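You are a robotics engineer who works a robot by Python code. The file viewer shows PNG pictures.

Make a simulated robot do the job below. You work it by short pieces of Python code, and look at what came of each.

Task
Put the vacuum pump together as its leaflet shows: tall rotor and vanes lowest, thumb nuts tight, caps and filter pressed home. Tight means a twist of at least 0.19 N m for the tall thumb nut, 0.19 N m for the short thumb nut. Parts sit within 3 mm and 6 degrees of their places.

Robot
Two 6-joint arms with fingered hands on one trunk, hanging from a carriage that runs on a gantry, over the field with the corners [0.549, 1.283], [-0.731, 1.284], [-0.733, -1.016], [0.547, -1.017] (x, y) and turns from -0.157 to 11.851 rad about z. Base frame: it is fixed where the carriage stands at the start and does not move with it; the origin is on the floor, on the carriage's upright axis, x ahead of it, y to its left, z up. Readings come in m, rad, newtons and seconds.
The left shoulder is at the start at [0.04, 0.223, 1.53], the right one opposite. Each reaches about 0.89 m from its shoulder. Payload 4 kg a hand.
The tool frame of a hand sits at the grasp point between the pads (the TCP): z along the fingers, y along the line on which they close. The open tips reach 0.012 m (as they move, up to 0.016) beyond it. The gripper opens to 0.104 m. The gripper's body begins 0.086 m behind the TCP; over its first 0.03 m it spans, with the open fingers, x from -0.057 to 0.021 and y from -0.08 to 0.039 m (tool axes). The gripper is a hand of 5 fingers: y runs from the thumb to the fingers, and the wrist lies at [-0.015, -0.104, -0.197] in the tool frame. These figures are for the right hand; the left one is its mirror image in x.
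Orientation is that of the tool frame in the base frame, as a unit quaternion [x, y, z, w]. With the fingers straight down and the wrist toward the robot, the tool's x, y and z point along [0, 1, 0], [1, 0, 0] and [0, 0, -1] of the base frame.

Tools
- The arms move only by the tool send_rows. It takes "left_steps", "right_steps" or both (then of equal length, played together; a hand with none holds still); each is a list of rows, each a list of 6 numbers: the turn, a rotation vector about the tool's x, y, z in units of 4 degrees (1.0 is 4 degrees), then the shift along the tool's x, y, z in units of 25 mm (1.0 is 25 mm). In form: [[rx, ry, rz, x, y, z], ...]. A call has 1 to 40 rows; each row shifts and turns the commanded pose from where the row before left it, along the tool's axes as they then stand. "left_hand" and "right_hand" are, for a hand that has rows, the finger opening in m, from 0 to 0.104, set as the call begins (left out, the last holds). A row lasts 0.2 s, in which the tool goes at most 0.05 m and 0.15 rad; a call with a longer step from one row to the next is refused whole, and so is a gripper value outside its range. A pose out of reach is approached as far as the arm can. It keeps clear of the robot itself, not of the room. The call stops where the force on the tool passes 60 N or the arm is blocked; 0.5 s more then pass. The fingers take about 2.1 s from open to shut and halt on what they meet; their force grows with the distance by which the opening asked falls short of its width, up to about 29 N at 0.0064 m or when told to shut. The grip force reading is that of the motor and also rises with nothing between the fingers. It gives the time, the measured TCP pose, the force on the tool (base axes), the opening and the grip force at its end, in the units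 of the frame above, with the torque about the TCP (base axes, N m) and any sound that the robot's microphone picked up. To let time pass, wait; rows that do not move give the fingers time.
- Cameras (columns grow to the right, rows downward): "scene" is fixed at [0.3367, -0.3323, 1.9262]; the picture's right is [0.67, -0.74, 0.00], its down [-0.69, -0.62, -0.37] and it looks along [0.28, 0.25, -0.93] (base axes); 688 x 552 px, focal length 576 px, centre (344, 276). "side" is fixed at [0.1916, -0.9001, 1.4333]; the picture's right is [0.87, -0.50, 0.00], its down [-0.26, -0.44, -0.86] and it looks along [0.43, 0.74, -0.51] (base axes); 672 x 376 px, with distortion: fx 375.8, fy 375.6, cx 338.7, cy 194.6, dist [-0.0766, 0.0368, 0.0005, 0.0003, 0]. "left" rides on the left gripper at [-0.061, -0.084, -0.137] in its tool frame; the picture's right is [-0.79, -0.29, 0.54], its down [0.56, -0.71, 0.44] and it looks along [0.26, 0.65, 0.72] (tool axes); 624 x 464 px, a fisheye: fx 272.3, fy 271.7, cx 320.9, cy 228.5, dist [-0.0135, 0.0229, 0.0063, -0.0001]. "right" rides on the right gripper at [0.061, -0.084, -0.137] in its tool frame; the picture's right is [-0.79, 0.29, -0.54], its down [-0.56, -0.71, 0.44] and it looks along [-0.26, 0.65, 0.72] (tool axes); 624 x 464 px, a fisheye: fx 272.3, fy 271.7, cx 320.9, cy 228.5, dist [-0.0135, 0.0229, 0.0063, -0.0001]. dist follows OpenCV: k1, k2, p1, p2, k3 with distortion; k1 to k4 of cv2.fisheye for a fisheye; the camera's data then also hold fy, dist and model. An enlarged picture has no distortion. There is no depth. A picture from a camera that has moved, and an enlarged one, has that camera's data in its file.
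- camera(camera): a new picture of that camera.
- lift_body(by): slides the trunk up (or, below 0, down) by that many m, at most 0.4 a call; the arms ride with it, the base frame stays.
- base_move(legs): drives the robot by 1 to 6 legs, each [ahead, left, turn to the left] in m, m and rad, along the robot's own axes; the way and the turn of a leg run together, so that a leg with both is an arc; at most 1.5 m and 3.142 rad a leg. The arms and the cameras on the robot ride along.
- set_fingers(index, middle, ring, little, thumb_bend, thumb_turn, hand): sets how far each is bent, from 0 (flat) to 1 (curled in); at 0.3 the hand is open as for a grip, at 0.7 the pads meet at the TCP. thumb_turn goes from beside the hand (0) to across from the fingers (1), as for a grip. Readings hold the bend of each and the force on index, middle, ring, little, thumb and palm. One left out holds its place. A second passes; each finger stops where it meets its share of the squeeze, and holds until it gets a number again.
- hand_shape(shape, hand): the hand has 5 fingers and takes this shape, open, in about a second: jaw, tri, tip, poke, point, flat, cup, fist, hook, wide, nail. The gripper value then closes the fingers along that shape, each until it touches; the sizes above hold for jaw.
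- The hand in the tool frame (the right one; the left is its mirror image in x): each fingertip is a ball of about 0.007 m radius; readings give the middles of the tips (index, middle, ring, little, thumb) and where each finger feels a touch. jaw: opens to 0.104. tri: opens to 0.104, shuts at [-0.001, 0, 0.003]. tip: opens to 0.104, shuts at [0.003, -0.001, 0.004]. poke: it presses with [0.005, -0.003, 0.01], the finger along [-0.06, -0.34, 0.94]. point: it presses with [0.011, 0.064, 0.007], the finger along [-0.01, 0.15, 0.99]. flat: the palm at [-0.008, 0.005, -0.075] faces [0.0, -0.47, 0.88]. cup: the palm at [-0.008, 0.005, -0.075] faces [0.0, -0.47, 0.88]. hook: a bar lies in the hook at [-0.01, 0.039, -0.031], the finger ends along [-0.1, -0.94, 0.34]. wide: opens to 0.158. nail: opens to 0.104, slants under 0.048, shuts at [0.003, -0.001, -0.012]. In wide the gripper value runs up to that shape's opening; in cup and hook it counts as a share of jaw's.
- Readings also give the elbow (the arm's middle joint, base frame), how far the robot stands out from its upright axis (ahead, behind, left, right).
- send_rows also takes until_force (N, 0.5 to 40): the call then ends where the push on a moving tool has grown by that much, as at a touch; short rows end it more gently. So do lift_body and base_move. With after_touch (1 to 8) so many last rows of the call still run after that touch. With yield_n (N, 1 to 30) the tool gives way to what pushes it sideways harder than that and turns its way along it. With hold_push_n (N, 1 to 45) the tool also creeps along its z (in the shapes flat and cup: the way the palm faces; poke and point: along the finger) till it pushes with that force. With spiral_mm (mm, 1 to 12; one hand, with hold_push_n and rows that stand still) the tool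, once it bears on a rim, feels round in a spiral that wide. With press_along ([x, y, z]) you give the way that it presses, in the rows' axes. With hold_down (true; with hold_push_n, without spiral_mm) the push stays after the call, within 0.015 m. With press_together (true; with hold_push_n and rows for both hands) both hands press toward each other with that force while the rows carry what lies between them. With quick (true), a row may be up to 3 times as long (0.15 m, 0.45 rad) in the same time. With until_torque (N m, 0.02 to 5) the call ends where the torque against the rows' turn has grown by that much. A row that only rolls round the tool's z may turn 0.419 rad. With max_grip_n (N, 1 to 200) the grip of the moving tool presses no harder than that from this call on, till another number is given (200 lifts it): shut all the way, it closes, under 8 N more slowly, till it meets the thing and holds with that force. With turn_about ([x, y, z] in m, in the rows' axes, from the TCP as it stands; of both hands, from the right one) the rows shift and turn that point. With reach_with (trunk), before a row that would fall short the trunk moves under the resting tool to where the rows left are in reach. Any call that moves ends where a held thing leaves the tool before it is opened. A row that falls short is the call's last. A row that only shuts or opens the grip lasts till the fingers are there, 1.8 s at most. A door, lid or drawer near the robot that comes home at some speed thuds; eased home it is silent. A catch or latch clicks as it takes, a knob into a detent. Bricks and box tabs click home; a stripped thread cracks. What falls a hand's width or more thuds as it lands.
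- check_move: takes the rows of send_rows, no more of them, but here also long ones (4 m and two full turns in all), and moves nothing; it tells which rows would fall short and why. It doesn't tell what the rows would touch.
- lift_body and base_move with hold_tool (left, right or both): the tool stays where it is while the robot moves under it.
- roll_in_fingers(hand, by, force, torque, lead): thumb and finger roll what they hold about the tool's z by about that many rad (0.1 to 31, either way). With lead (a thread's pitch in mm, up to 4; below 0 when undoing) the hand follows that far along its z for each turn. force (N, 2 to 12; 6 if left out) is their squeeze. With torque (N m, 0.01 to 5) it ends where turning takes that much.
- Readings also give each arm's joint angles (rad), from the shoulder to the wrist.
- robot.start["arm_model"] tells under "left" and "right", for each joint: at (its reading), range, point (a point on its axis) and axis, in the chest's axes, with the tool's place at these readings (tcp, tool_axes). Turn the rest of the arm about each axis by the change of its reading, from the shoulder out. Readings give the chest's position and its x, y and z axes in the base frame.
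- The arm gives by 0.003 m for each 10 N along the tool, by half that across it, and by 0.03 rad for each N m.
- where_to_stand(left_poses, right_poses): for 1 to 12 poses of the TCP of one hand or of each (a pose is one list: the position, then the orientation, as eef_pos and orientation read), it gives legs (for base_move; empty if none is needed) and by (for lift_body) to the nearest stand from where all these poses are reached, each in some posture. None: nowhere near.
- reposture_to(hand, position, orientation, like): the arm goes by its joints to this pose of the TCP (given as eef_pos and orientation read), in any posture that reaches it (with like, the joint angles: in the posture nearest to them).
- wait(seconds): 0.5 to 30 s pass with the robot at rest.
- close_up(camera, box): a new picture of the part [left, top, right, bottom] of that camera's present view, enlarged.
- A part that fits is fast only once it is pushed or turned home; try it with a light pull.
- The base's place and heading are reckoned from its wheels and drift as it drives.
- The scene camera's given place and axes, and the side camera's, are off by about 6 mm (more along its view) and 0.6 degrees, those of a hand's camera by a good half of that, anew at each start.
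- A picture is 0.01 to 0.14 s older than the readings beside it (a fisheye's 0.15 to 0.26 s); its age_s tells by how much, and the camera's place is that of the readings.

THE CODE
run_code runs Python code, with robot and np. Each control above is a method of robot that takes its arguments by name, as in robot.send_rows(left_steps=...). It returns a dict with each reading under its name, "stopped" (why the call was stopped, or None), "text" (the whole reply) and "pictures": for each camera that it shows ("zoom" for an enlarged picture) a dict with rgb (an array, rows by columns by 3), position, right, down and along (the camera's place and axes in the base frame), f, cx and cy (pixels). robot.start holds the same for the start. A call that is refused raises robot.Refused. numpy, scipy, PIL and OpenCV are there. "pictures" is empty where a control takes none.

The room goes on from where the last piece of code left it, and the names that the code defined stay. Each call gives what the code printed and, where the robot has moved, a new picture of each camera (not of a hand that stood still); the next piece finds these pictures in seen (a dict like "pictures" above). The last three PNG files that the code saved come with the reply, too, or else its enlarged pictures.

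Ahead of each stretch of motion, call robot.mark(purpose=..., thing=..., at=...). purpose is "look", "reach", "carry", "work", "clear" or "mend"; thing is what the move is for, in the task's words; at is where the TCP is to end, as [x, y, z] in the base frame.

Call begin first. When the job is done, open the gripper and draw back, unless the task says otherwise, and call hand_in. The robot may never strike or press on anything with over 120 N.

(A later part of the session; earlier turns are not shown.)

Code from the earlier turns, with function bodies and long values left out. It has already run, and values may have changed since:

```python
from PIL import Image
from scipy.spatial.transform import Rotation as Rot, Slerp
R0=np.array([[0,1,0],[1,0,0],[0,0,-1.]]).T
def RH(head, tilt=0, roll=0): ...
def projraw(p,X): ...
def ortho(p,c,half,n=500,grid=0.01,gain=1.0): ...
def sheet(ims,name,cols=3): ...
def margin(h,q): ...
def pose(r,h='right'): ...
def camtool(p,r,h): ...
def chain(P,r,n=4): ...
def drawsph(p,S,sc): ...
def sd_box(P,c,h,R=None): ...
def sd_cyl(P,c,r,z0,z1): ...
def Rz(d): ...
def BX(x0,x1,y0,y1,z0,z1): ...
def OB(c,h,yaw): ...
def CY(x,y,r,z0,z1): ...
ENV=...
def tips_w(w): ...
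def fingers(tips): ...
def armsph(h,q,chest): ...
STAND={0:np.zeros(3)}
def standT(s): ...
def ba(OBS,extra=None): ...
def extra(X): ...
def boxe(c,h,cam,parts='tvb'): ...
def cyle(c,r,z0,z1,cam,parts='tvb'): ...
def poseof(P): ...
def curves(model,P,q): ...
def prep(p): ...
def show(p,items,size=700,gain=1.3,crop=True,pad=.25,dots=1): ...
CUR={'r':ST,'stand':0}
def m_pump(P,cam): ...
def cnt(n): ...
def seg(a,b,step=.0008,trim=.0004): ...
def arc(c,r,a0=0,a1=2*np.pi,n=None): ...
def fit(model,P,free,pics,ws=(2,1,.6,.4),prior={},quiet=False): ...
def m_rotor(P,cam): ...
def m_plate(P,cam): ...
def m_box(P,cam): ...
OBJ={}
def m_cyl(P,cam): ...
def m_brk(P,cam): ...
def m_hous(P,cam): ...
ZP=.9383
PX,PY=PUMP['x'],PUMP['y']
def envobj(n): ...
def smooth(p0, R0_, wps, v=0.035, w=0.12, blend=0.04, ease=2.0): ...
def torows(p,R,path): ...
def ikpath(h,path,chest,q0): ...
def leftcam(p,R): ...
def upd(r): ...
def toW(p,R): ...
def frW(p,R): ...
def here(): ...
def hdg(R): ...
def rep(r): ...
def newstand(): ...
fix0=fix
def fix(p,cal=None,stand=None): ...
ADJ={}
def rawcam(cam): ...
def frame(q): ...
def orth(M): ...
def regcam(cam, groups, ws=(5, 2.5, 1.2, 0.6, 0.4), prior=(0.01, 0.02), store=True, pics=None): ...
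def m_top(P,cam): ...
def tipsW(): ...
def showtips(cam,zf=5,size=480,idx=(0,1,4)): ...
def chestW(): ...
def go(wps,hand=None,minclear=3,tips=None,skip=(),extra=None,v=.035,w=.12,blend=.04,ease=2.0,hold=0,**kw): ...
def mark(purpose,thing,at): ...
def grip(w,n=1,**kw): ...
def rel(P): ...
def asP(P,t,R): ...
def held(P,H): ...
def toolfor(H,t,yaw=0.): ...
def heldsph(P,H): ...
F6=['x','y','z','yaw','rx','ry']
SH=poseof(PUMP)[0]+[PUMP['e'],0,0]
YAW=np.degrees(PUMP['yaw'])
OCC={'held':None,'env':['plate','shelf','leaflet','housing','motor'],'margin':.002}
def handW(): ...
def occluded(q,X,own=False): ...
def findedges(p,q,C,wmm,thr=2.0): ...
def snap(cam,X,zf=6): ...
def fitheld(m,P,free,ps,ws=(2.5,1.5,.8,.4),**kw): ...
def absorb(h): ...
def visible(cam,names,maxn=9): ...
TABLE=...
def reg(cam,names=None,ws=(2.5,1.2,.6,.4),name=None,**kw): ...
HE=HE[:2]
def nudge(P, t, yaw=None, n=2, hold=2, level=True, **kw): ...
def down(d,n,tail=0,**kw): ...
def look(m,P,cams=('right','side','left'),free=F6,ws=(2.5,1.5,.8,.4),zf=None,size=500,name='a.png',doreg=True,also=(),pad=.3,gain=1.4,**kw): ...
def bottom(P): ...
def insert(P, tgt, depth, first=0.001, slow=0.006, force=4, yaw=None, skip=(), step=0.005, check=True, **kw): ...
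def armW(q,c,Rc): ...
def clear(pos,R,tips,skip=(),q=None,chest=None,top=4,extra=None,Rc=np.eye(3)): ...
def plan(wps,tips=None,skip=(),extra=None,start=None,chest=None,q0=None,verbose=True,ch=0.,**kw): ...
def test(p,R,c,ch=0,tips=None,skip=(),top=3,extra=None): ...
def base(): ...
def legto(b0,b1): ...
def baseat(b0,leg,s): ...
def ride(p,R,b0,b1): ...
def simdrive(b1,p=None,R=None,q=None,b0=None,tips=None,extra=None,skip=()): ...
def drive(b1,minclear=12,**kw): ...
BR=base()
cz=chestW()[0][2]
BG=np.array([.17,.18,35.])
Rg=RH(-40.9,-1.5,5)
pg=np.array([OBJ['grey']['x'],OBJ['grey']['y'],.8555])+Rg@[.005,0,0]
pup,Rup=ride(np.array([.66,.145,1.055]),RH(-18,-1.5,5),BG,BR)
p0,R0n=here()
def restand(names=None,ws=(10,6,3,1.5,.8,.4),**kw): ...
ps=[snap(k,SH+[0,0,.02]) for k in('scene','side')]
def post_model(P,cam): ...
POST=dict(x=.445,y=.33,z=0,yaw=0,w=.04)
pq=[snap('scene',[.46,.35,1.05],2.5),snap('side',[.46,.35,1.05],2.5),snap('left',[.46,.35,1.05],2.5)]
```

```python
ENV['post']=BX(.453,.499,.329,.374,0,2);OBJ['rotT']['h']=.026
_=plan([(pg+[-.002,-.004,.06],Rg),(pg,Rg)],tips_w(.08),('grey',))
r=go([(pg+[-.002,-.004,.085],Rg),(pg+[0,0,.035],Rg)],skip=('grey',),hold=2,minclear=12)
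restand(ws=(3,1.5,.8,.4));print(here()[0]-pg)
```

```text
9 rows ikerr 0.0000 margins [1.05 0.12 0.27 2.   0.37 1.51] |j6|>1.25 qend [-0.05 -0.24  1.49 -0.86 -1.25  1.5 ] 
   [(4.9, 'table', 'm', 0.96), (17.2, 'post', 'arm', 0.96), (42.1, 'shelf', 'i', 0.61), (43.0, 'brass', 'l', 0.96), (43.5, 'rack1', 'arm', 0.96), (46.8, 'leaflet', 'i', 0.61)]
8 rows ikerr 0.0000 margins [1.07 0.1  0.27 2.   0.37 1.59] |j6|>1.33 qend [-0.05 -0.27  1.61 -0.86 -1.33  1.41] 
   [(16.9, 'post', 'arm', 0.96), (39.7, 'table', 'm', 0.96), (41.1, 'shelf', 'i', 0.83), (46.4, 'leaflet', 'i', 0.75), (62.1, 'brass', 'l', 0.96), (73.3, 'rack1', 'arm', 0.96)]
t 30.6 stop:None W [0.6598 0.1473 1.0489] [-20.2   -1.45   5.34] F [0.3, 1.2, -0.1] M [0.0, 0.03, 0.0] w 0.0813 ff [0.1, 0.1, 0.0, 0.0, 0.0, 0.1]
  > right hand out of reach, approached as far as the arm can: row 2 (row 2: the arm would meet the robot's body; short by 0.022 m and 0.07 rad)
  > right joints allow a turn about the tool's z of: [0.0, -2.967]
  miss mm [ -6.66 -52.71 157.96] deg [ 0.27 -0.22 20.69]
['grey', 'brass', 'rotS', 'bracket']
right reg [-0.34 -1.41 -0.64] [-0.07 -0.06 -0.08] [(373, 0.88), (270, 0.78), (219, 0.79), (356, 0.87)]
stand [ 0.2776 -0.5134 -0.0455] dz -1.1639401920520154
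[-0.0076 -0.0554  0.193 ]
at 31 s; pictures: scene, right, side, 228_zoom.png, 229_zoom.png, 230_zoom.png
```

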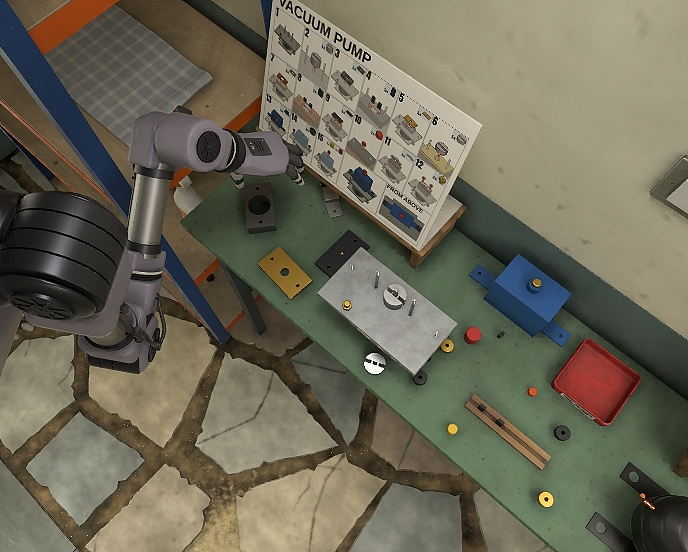

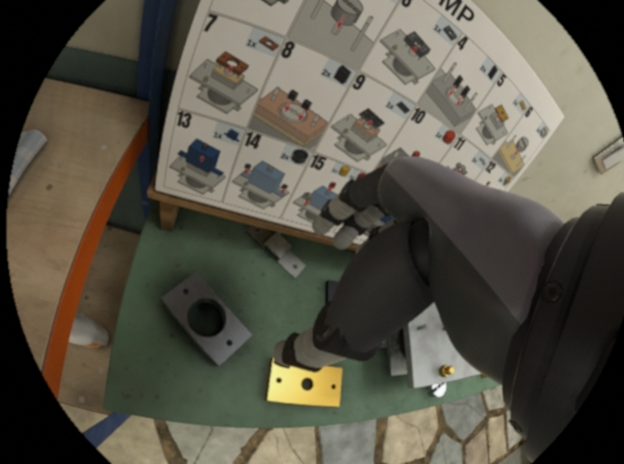

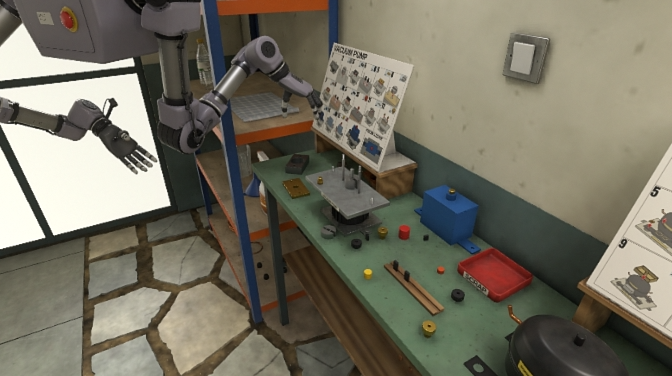

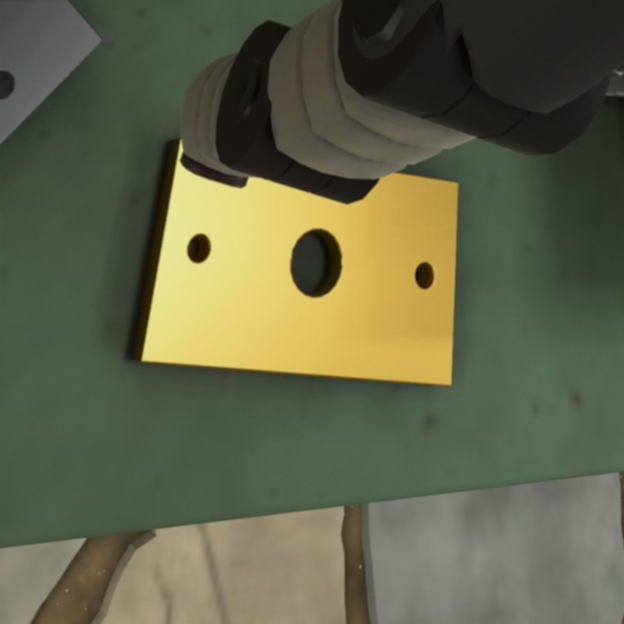

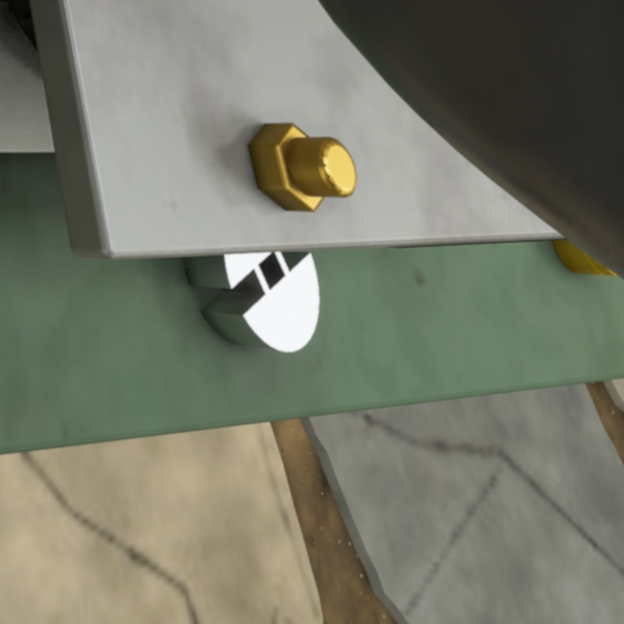

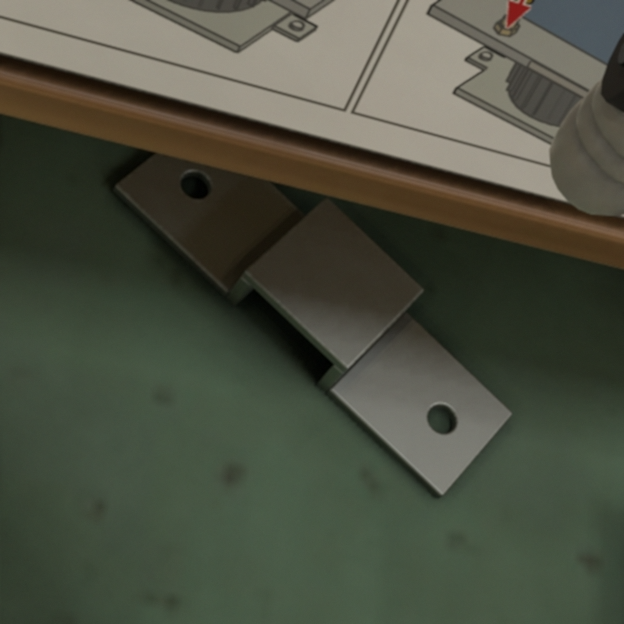

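```python
def chk(path,b=None):
    if b is not None: path=[ride(p,R,b,base()) for p,R in path]
    t=robot.check_move(right_steps=torows(*here(),path))['text'];return t.split('\n')[0]
b0=base();print(b0,CUR['r']['right_joint angles'])
for b in([.17,.22,35],[.16,.21,38],[.15,.2,42],[.17,.24,34],[.15,.23,38],[.14,.19,46]):
    b=np.array(b,float);p1,R1=ride(*here(),b0,b);print(b,p1)
    simdrive(b);path=plan([(pg+[-.002,-.004,.085],Rg),(pg,Rg)],tips_w(.08),('grey','table'),start=(p1,R1),chest=np.r_[b[:2],cz],ch=b[2]);print('   ',chk(path,b))
Image.new('RGB',(8,8)).save('a.png')
```

```text
[ 0.171   0.1848 33.9068] [-0.072, -0.197, 0.0, 2.236, -0.611, -1.632, 0.707]
[ 0.17  0.22 35.  ] [0.6586 0.1891 1.0489]
drive [0.019 0.03  0.019] [(44.9, 'post', 'arm', 1.0), (51.8, 'rack2', 'arm', 1.0), (78.8, 'leaflet', 'i', 0.0), (109.8, 'shelf', 'i', 0.0), (142.0, 'legL', 'i', 1.0)]
8 rows ikerr 0.0000 margins [1.03 0.18 0.3  2.09 0.4  1.52] |j6|>1.27 qend [-0.11 -0.17  1.58 -0.77 -1.27  1.48] 
   [(17.1, 'post', 'arm', 0.89), (41.7, 'shelf', 'i', 0.64), (43.0, 'brass', 'l', 0.96), (43.3, 'rack1', 'arm', 0.96), (46.8, 'leaflet', 'i', 0.54), (55.3, 'rack2', 'arm', 0.0)]
    right hand would fall short: row 1, 2, 3, 4 (row 1: the arm would meet the robot's body; short by 0.004 m and 0.017 rad; another posture of the arm reaches the last pose; with reach_with the robot looks for a place from which the rows are in reach)
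[ 0.16  0.21 38.  ] [0.6496 0.2047 1.0489]
drive [0.006 0.027 0.071] [(31.5, 'post', 'arm', 1.0), (44.2, 'rack2', 'arm', 1.0), (78.8, 'leaflet', 'i', 0.0), (109.8, 'shelf', 'i', 0.0), (137.3, 'legL', 'i', 1.0)]
9 rows ikerr 0.0000 margins [1.04 0.21 0.3  2.12 0.39 1.48] |j6|>1.31 qend [-0.1  -0.12  1.57 -0.74 -1.31  1.52] 
   [(17.4, 'post', 'arm', 0.89), (41.8, 'shelf', 'i', 0.71), (43.0, 'brass', 'l', 0.96), (44.1, 'rack1', 'arm', 0.96), (47.3, 'leaflet', 'i', 0.64), (48.1, 'rack2', 'arm', 0.0)]
    every row is in reach
[ 0.15  0.2  42.  ] [0.6388 0.2289 1.0489]
drive [-0.007  0.025  0.141] [(12.4, 'post', 'arm', 1.0), (32.2, 'rack2', 'arm', 1.0), (78.8, 'leaflet', 'i', 0.0), (109.8, 'shelf', 'i', 0.0), (130.2, 'rack1', 't', 1.0)]
9 rows ikerr 0.0000 margins [1.03 0.21 0.29 2.18 0.39 1.43] |j6|>1.35 qend [-0.11 -0.06  1.59 -0.68 -1.35  1.58] 
   [(11.7, 'post', 'arm', 0.13), (37.5, 'rack2', 'arm', 0.0), (42.0, 'shelf', 'i', 0.68), (43.0, 'brass', 'l', 0.97), (45.3, 'rack1', 'arm', 0.97), (47.6, 'leaflet', 'i', 0.61)]
    every row is in reach
[ 0.17  0.24 34.  ] [0.658  0.2006 1.0489]
drive [0.03  0.046 0.002] [(33.2, 'post', 'arm', 1.0), (40.8, 'rack2', 'arm', 1.0), (78.8, 'leaflet', 'i', 0.0), (109.8, 'shelf', 'i', 0.0), (137.1, 'legL', 'i', 1.0)]
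8 rows ikerr 0.0000 margins [1.01 0.2  0.29 2.12 0.39 1.54] |j6|>1.26 qend [-0.13 -0.14  1.6  -0.74 -1.26  1.46] 
   [(17.0, 'post', 'arm', 0.94), (41.8, 'shelf', 'i', 0.66), (43.0, 'brass', 'l', 0.97), (43.0, 'rack1', 'arm', 0.97), (43.5, 'rack2', 'arm', 0.0), (46.8, 'leaflet', 'i', 0.59)]
    right hand would fall short: row 2, 3, 4 (row 2: the arm would meet the robot's body; short by 0.015 m and 0.052 rad; another posture of the arm reaches the last pose; with reach_with the robot looks for a place from which the rows are in reach)
[ 0.15  0.23 38.  ] [0.6396 0.2247 1.0489]
drive [0.01  0.049 0.071] [(9.3, 'post', 'arm', 1.0), (28.9, 'rack2', 'arm', 1.0), (78.8, 'leaflet', 'i', 0.0), (109.8, 'shelf', 'i', 0.0), (130.8, 'rack1', 't', 1.0)]
9 rows ikerr 0.0000 margins [1.03 0.21 0.29 2.18 0.39 1.48] |j6|>1.31 qend [-0.12 -0.06  1.59 -0.68 -1.31  1.52] 
   [(9.5, 'post', 'arm', 0.04), (34.8, 'rack2', 'arm', 0.0), (41.9, 'shelf', 'i', 0.71), (43.0, 'brass', 'l', 0.96), (44.0, 'rack1', 'arm', 0.96), (47.5, 'leaflet', 'i', 0.68)]
    every row is in reach
[ 0.14  0.19 46.  ] [0.6256 0.2529 1.0489]
drive [-0.02   0.024  0.211] [(-4.5, 'post', 'arm', 1.0), (21.9, 'rack2', 'arm', 1.0), (78.8, 'leaflet', 'i', 0.0), (109.8, 'shelf', 'i', 0.0), (116.9, 'rack1', 'i', 1.0)]
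10 rows ikerr 0.0000 margins [1.02 0.22 0.29 2.23 0.38 1.37] |j6|>1.39 qend [-0.12  0.    1.6  -0.62 -1.39  1.63] 
   [(-3.5, 'post', 'arm', 0.0), (27.7, 'rack2', 'arm', 0.0), (42.0, 'shelf', 'i', 0.74), (43.0, 'brass', 'l', 0.97), (46.8, 'rack1', 'arm', 0.97), (47.6, 'leaflet', 'i', 0.71)]
    every row is in reach
at 31 s; pictures: scene, side, a.png
```

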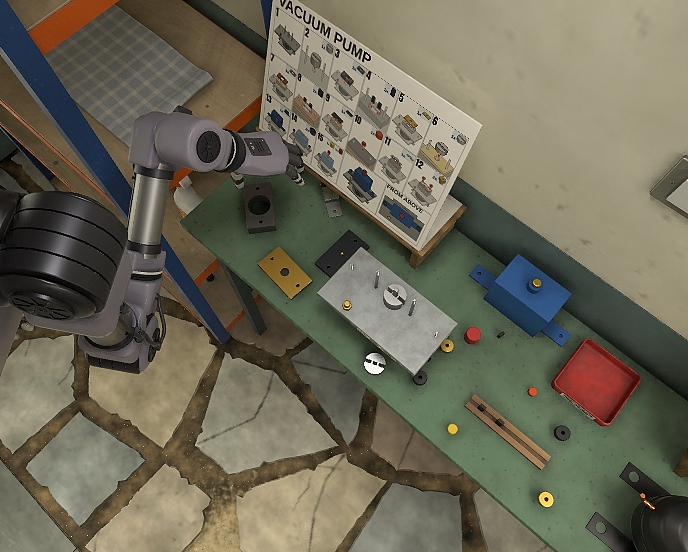

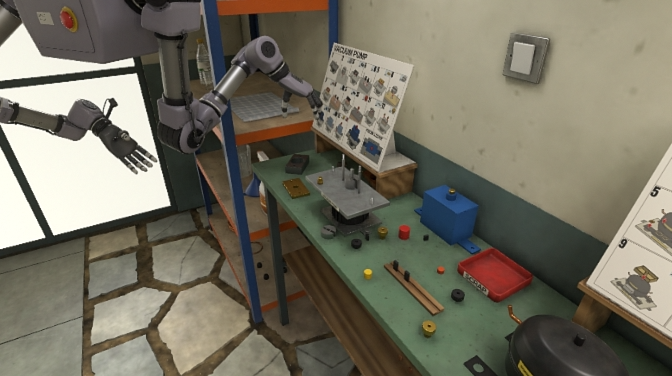

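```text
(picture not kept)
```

```python
def go(wps,hand=None,minclear=3,tips=None,skip=(),extra=None,v=.035,w=.12,blend=.04,ease=2.0,hold=0,**kw):
    path=plan(wps,tips,skip,extra,v=v,w=w,blend=blend,ease=ease)
    assert plan.worst>=minclear and plan.err<.002,'not clear'
    t=chk(path);assert t.startswith('every row'),t
    rows=torows(*here(),path)+[[0.]*6]*hold
    if hand is not None: kw['right_hand']=hand
    r=upd(robot.send_rows(right_steps=rows,**kw));rep(r)
    print('  miss mm',np.round((here()[0]-path[-1][0])*1000,2),'deg',np.round(np.degrees(Rot.from_matrix(here()[1]@path[-1][1].T).as_rotvec()),2))
    return r
def blank():
    for n in('a.png',): Image.new('RGB',(8,8)).save(n)
r=drive(np.array([.16,.208,39.]))
r=go([(pg+[.002,-.008,.1],Rg),(pg+[0,0,.035],Rg)],skip=('grey',),hold=2,minclear=10)
restand(ws=(5,3,1.5,.8,.4),name='a.png');print(here()[0]-pg)
```

```text
drive [0.005 0.025 0.089] [(27.1, 'post', 'arm', 1.0), (40.7, 'rack2', 'arm', 1.0), (78.8, 'leaflet', 'i', 0.0), (109.8, 'shelf', 'i', 0.0), (134.4, 'legL', 'i', 1.0)]
t 31.7 stop:None W [0.6493 0.209  1.0486] [-15.11  -1.44   5.29] F [-0.1, 0.2, -0.6] M [-0.01, -0.01, 0.01] w 0.0813 ff [0.1, 0.1, 0.1, 0.0, 0.1, 0.0]
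  base [ 0.1592  0.2078 38.8129]
8 rows ikerr 0.0000 margins [1.04 0.21 0.29 2.14 0.39 1.55] |j6|>1.40 qend [-0.11 -0.13  1.7  -0.73 -1.4   1.45] 
   [(16.9, 'post', 'arm', 0.96), (39.2, 'shelf', 'i', 0.72), (39.7, 'table', 'm', 0.96), (44.2, 'leaflet', 'i', 0.68), (46.4, 'rack2', 'arm', 0.0), (62.1, 'brass', 'l', 0.96)]
t 33.9 stop:None W [0.6672 0.2008 0.8895] [-41.01  -1.46   5.08] F [0.4, -0.1, 0.0] M [-0.03, 0.03, 0.02] w 0.0813 ff [0.0, 0.0, 0.0, 0.0, 0.1, 0.1]
  > right joints allow a turn about the tool's z of: [1.047, -3.491]
  miss mm [ 0.65  0.81 -1.44] deg [ 0.04 -0.08 -0.11]
['grey', 'housing', 'bracket']
right reg [ 0.95  2.17 -1.26] [ 0.01 -0.03  0.03] [(227, 0.62), (158, 0.83), (280, 0.93)]
stand [ 1.4728  1.0434 -0.0139] dz 0.7606223879739193
[0.0017 0.0024 0.0336]
at 34 s; pictures: scene, right, left, side, a.png
```

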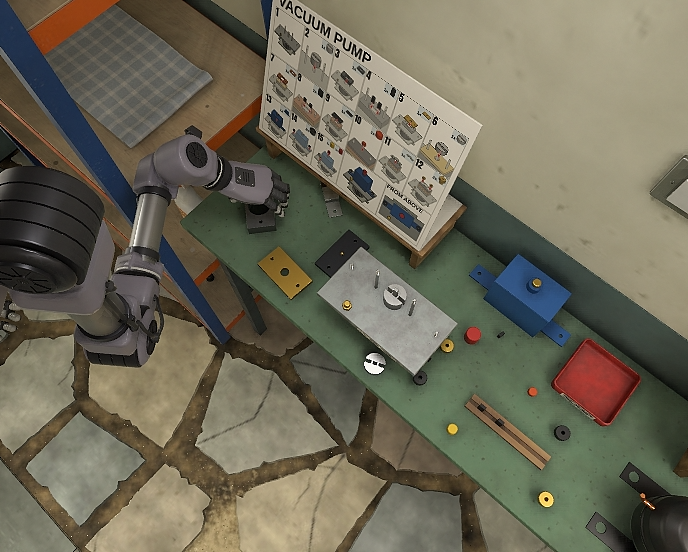

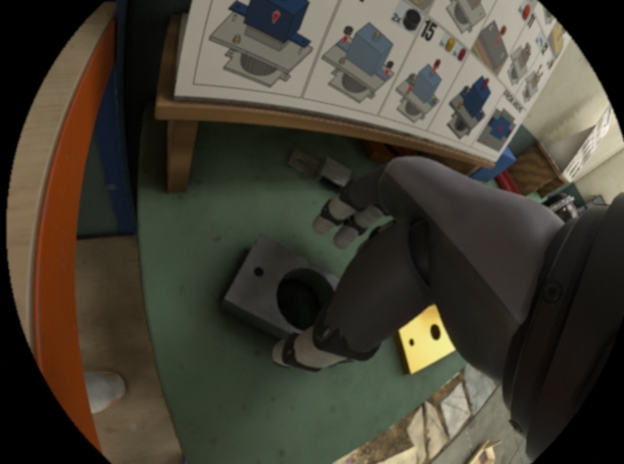

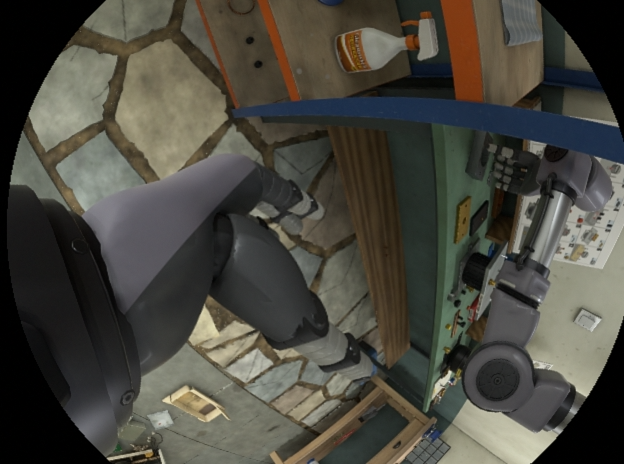

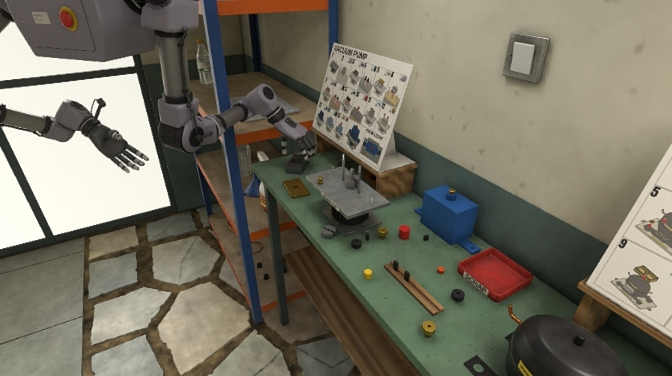

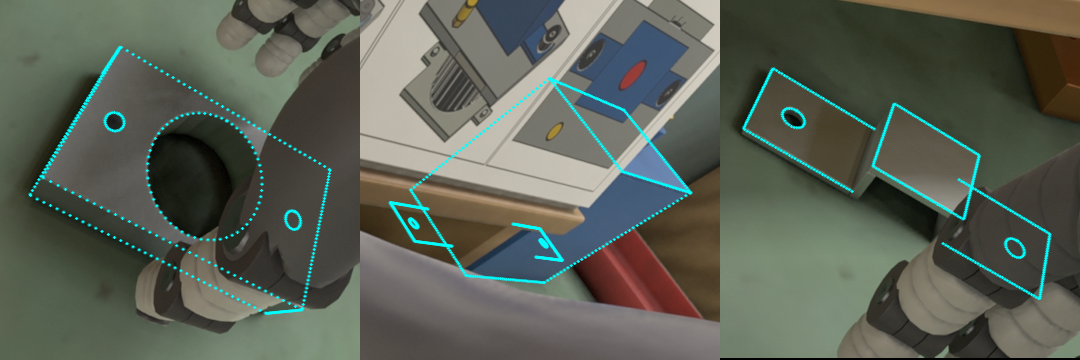

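```python
r=go([(pg+[0,0,0],Rg)],skip=('grey',),v=.02,ease=1.5)
if not r['stopped']: r=grip(.044,2)
print(r['right_touch'])
P=OBJ['grey'];P['eb']=0
P1=look(m_plate,P,('right','scene','side'),free=['x','y','yaw'],doreg=False,ws=(3,1.5,.8,.4),pad=.1)
```

```text
4 rows ikerr 0.0000 margins [1.04 0.28 0.84 2.13 0.62 1.47] |j6|>1.32 qend [-0.11 -0.11  1.59 -0.73 -1.32  1.53] 
   [(4.7, 'table', 'm', 0.83), (16.2, 'post', 'arm', 0.0), (40.7, 'shelf', 'i', 0.0), (42.3, 'brass', 'l', 0.83), (44.3, 'rack1', 'arm', 0.83), (48.4, 'leaflet', 'i', 0.0)]
t 35.1 stop:None W [0.6656 0.1998 0.8576] [-40.98  -1.41   4.93] F [-0.4, -0.1, -0.6] M [0.0, 0.02, 0.02] w 0.0813 ff [0.1, 0.1, 0.1, 0.0, 0.0, 0.0]
  > right joints allow a turn about the tool's z of: [1.222, -3.665]
  miss mm [-0.95 -0.12  1.66] deg [-0.12 -0.02 -0.08]
t 36.8 stop:None W [0.6659 0.1996 0.8577] [-40.87  -1.51   4.97] F [0.9, 0.2, -0.7] M [0.04, 0.0, 0.08] w 0.0456 ff [12.7, 8.1, 3.3, 2.1, 25.6, 0.0]
  > right joints allow a turn about the tool's z of: [1.222, -3.665]
  tips [[0.0084, 0.0333, 0.0043], [-0.009, 0.0333, 0.0045], [-0.0294, 0.033, -0.0001], [-0.0496, 0.0332, -0.0114], [-0.0005, -0.0343, 0.0026]] grip 17.3 bend [0.5, 0.5, 0.5, 0.51, 0.57, 1.0]
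[[0.0083, 0.0287, 0.0039], [-0.0098, 0.0276, 0.0036], [-0.0289, 0.0281, 0.0005], [-0.05, 0.0281, -0.0122], [0.001, -0.0296, 0.0026]]
{'x': 662.87, 'y': 196.39, 'yaw': -40.79} [('right', 244, 0.55), ('scene', 163, 0.99), ('side', 235, 0.68)]
at 37 s; pictures: scene, right, side, a.png
```

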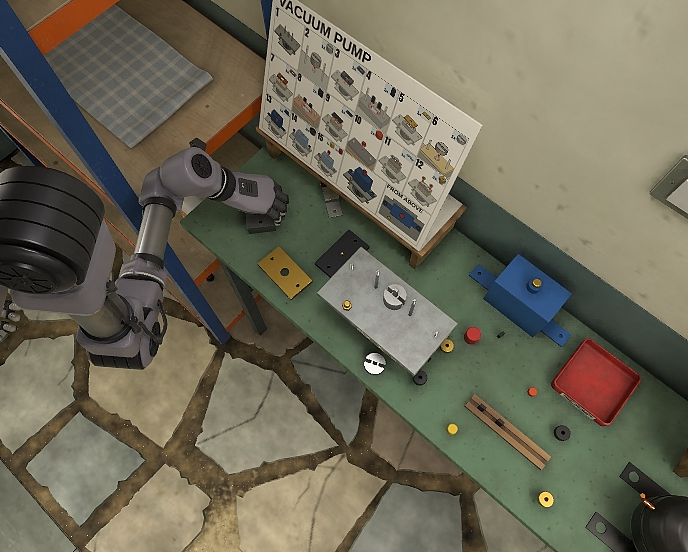

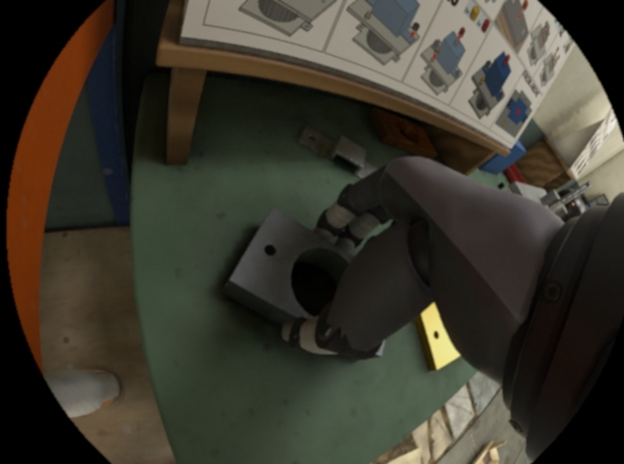

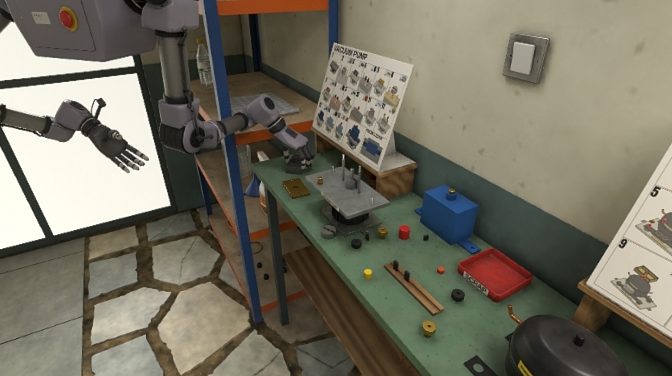

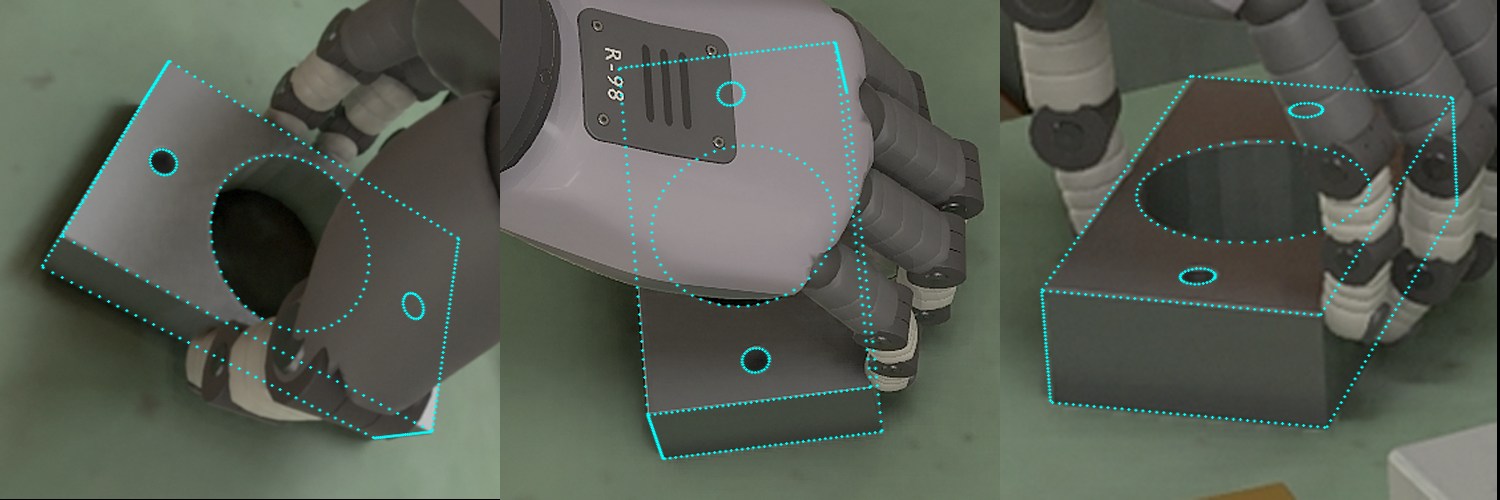

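```python
H=rel(P1);print(H[0]);ENV.pop('grey');TABLE.remove('grey');EX=heldsph(P1,H)
BR=np.array([.215,.08,0.]);PC=np.array([PX,PY,ZP]);p0,R0n=here()
pup,Rup=ride(np.array([.62,-.225,1.065]),RH(-42,-1.5,5),BR,base());print(pup,hdg(Rup))
ph,Rh=toolfor(H,PC+[0,0,.078+.007+P1['h']],YAW)
w1=[(p0+[0,-.004,.06],R0n),(pup,Rup)];path=plan(w1,extra=EX,skip=('table',),v=.03,w=.1);q1=plan.q;print(chk(path))
leg,p2,R2=simdrive(BR,pup,Rup,q1,extra=EX)
w2=[(ph+[0,0,.02],Rh),(ph,Rh)];path=plan(w2,extra=EX,start=(p2,R2),chest=np.r_[BR[:2],cz],q0=q1)
```

```text
[-0.0039 -0.0003 -0.006 ]
[0.6671 0.2255 1.065 ] [-3.1474 -1.5     5.    ]
11 rows ikerr 0.0000 margins [1.03 0.26 0.25 2.14 0.33 1.49] |j6|>1.34 qend [-0.01 -0.11  2.26 -0.44 -1.68  0.55] 
   [(17.6, 'post', 'arm', 0.0), (36.3, 'rack2', 'arm', 0.97), (40.7, 'brass', 'held', 0.0), (41.4, 'shelf', 'held', 0.27), (47.3, 'leaflet', 'held', 0.33), (51.8, 'rack1', 'arm', 0.0)]
every row is in reach
drive [ 0.009 -0.143 -0.678] [(28.4, 'studL', 'held', 0.67), (28.4, 'studR', 'held', 0.92), (36.3, 'rack2', 'arm', 0.0), (40.8, 'post', 'arm', 0.0), (56.4, 'shaft', 'held', 0.71)]
9 rows ikerr 0.0000 margins [1.14 0.29 0.25 2.44 0.33 2.47] |j6|>1.61 qend [ 0.04 -0.08  2.2  -0.   -1.61  0.01] 
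   [(6.3, 'studL', 'held', 0.94), (6.3, 'studR', 'held', 0.94), (34.3, 'shaft', 'held', 0.94), (59.4, 'rotT', 'held', 0.94), (71.5, 'inlet', 'held', 0.94), (81.6, 'sL', 'held', 0.94)]
at 37 s; pictures: scene, side
```

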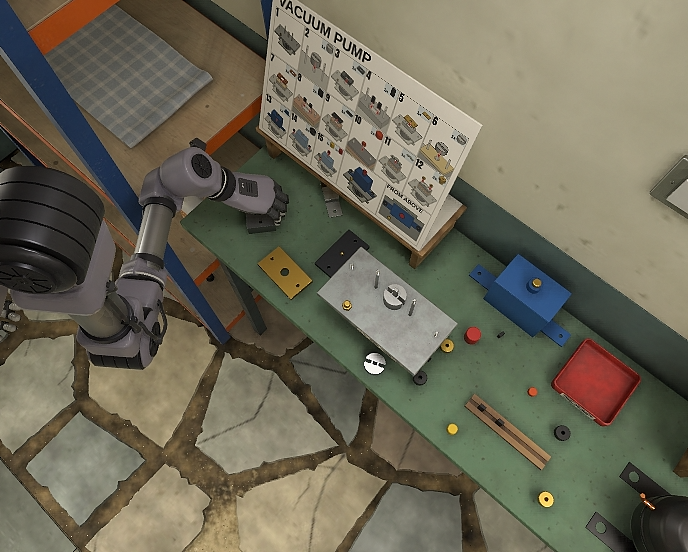

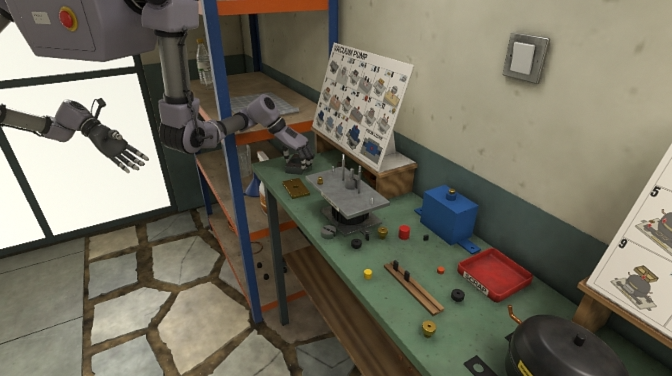

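```python
mark('carry','grey stator',ph-[0,0,.085])
r=go([(p0+[0,-.002,.03],R0n)],extra=EX,skip=('table',),v=.015,ease=1.5,hold=2)
print(r['right_mean force'],r['right_touch'])
P2=look(m_plate,held(P1,H),('right','scene','side'),pad=.1)
```

```text
4 rows ikerr 0.0000 margins [1.03 0.28 0.82 2.14 0.61 1.48] |j6|>1.33 qend [-0.12 -0.12  1.7  -0.72 -1.39  1.46] 
   [(17.5, 'post', 'arm', 0.0), (40.7, 'brass', 'held', 0.17), (45.6, 'shelf', 'i', 0.83), (48.9, 'rack1', 'arm', 0.0), (52.9, 'leaflet', 'i', 0.83), (62.0, 'legL', 'held', 0.0)]
t 38.5 stop:None W [0.6661 0.1979 0.8884] [-41.08  -1.41   4.93] F [0.1, 0.3, -7.1] M [0.01, -0.05, 0.01] w 0.0486 ff [7.2, 4.9, 1.7, 0.0, 13.7, 0.1]
  > right joints allow a turn about the tool's z of: [1.047, -3.491]
  miss mm [0.2 0.3 0.7] deg [-0.1  -0.04 -0.21]
[0.15, -0.12, -7.68] [[0.009, 0.0283, 0.0042], [-0.0098, 0.0273, 0.0054], [-0.0296, 0.0281, 0.0007], None, [-0.0001, -0.0304, 0.0026]]
['housing', 'bracket']
right reg [ 0.74 -0.97 -2.11] [-0.08 -0.06  0.04] [(202, 0.82), (303, 0.94)]
{'x': 664.37, 'y': 194.4, 'z': 893.78, 'yaw': -42.36, 'rx': 2.13, 'ry': 0.8} [('right', 158, 0.63), ('scene', 71, 0.65), ('side', 108, 0.49)]
at 39 s; pictures: scene, right, side, a.png
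```

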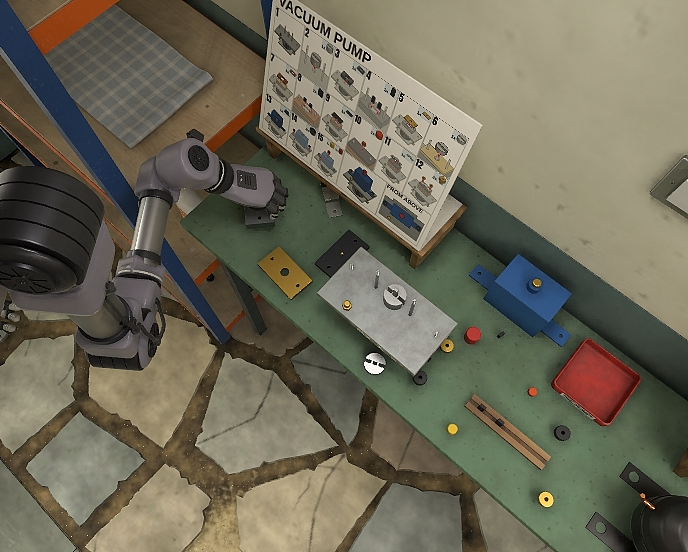

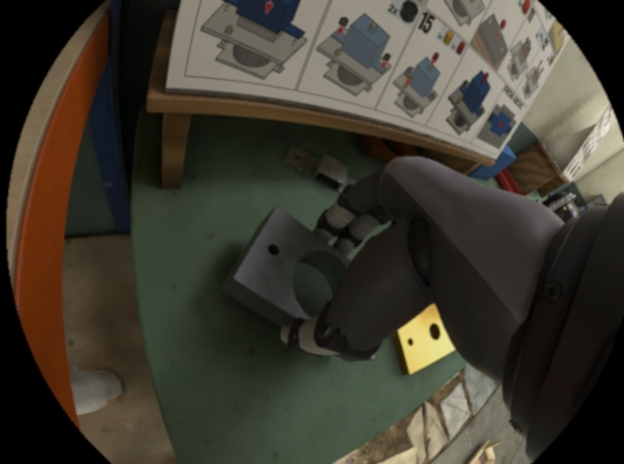

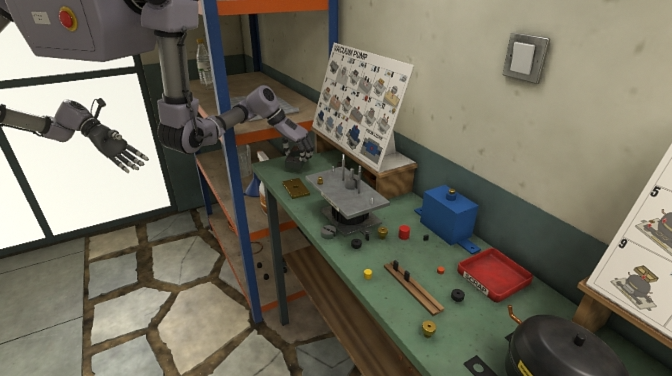

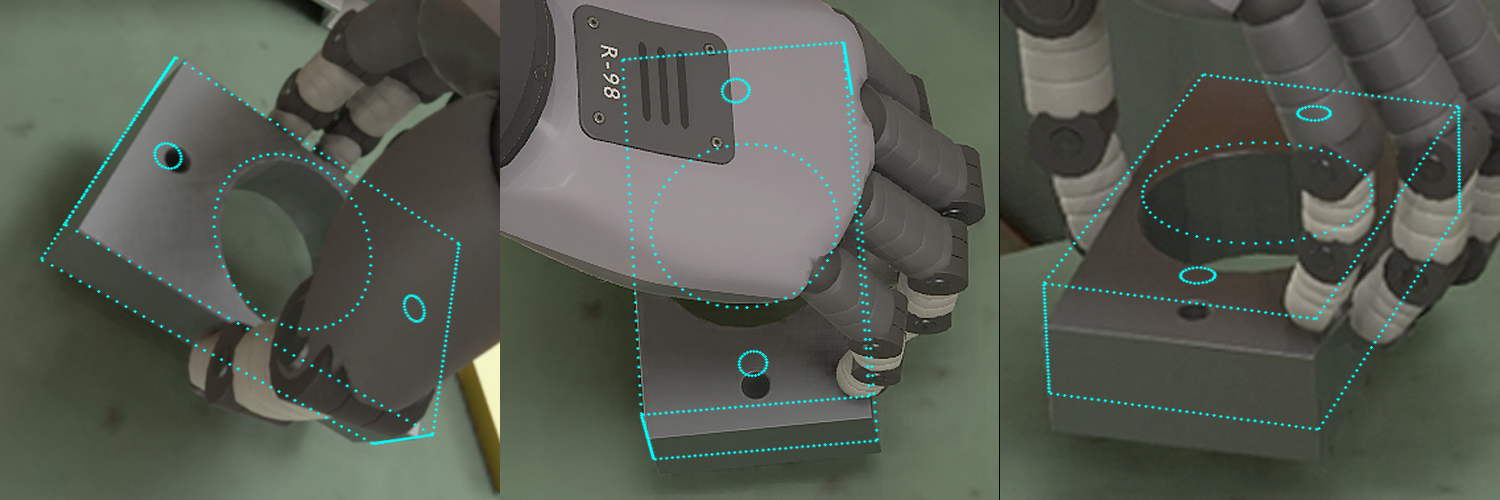

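```python
t,R=poseof(held(P1,H));best=None
for a in(8,10,12):
    Pq=asP(P1,t-[0,0,.004],R@Rot.from_euler('x',a,degrees=True).as_matrix())
    Pq=fitheld(m_plate,Pq,F6,look.ps,(5,3,1.5,.8,.4))
sheet([show(p,[(m_plate,Pq)],500,pad=.1) for p in look.ps],'a.png')
def inh(P):
    h=rel(P);print('in hand',np.round(h[0]*1000,1),np.round(Rot.from_matrix(R0@h[1]).as_euler('xyz',degrees=True),1));return h
inh(P1);inh(Pq);print(H[0],np.round(Rot.from_matrix(R0@H[1]).as_euler('xyz',degrees=True),1),CUR['r']['right_fingertips'],CUR['r']['right_bend'],CUR['r']['right_finger_force'])
```

```text
{'x': 662.53, 'y': 192.84, 'z': 890.51, 'yaw': -42.24, 'rx': 6.09, 'ry': -3.87} [('right', 233, 0.89), ('scene', 166, 0.8), ('side', 228, 0.83)]
{'x': 662.53, 'y': 192.84, 'z': 890.51, 'yaw': -42.24, 'rx': 6.09, 'ry': -3.87} [('right', 233, 0.89), ('scene', 166, 0.8), ('side', 228, 0.83)]
{'x': 662.53, 'y': 192.84, 'z': 890.51, 'yaw': -42.24, 'rx': 6.09, 'ry': -3.87} [('right', 233, 0.89), ('scene', 166, 0.8), ('side', 228, 0.83)]
in hand [-5.4 -0.8 24.7] [-4.9 -1.4  0.4]
in hand [-6.   0.6 -2.7] [ 2.2 -0.3 -1.1]
[-0.0039 -0.0003 -0.006 ] [-5.  -1.5  0.2] [[0.0084, 0.0333, 0.0043], [-0.0102, 0.0326, 0.0053], [-0.0294, 0.033, -0.0001], [-0.0479, 0.0261, -0.0117], [0.0003, -0.0349, 0.0035]] [0.5, 0.5, 0.5, 0.57, 0.52, 1.0] 18.5
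at 39 s; pictures: a.png
```

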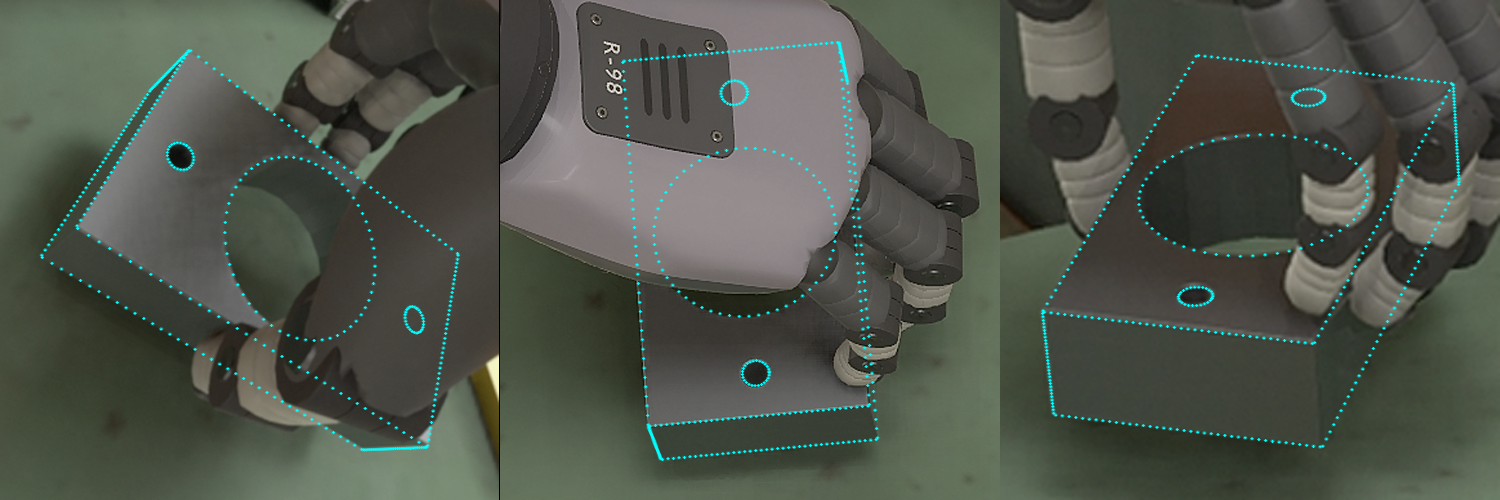

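```python
r=upd(robot.wait(seconds=1.0));rep(r);print(r['right_touch'],r['right_fingertips'])
P2=look(m_plate,Pq,('right','scene','side'),pad=.1);inh(P2)
```

```text
t 39.5 stop:None W [0.666  0.1979 0.8883] [-41.08  -1.41   4.93] F [-0.8, -0.8, -7.8] M [0.03, -0.04, -0.02] w 0.0475 ff [9.6, 6.5, 2.5, 0.1, 18.4, 0.0]
[[0.0087, 0.028, 0.0043], [-0.0099, 0.0283, 0.0044], [-0.0292, 0.0277, -0.0003], None, [-0.0002, -0.0303, 0.0025]] [[0.0084, 0.0333, 0.0043], [-0.0102, 0.0323, 0.004], [-0.0294, 0.033, -0.0001], [-0.0479, 0.0261, -0.0117], [0.0003, -0.0349, 0.0035]]
['housing', 'bracket']
right reg [ 0.79 -0.9  -2.01] [-0.07 -0.06  0.03] [(201, 0.82), (304, 0.96)]
{'x': 662.54, 'y': 192.88, 'z': 890.28, 'yaw': -42.17, 'rx': 5.99, 'ry': -4.0} [('right', 231, 0.89), ('scene', 166, 0.85), ('side', 232, 0.8)]
in hand [-5.9  0.7 -2.5] [ 2.2 -0.4 -1. ]
at 40 s; pictures: scene, side, a.png
```

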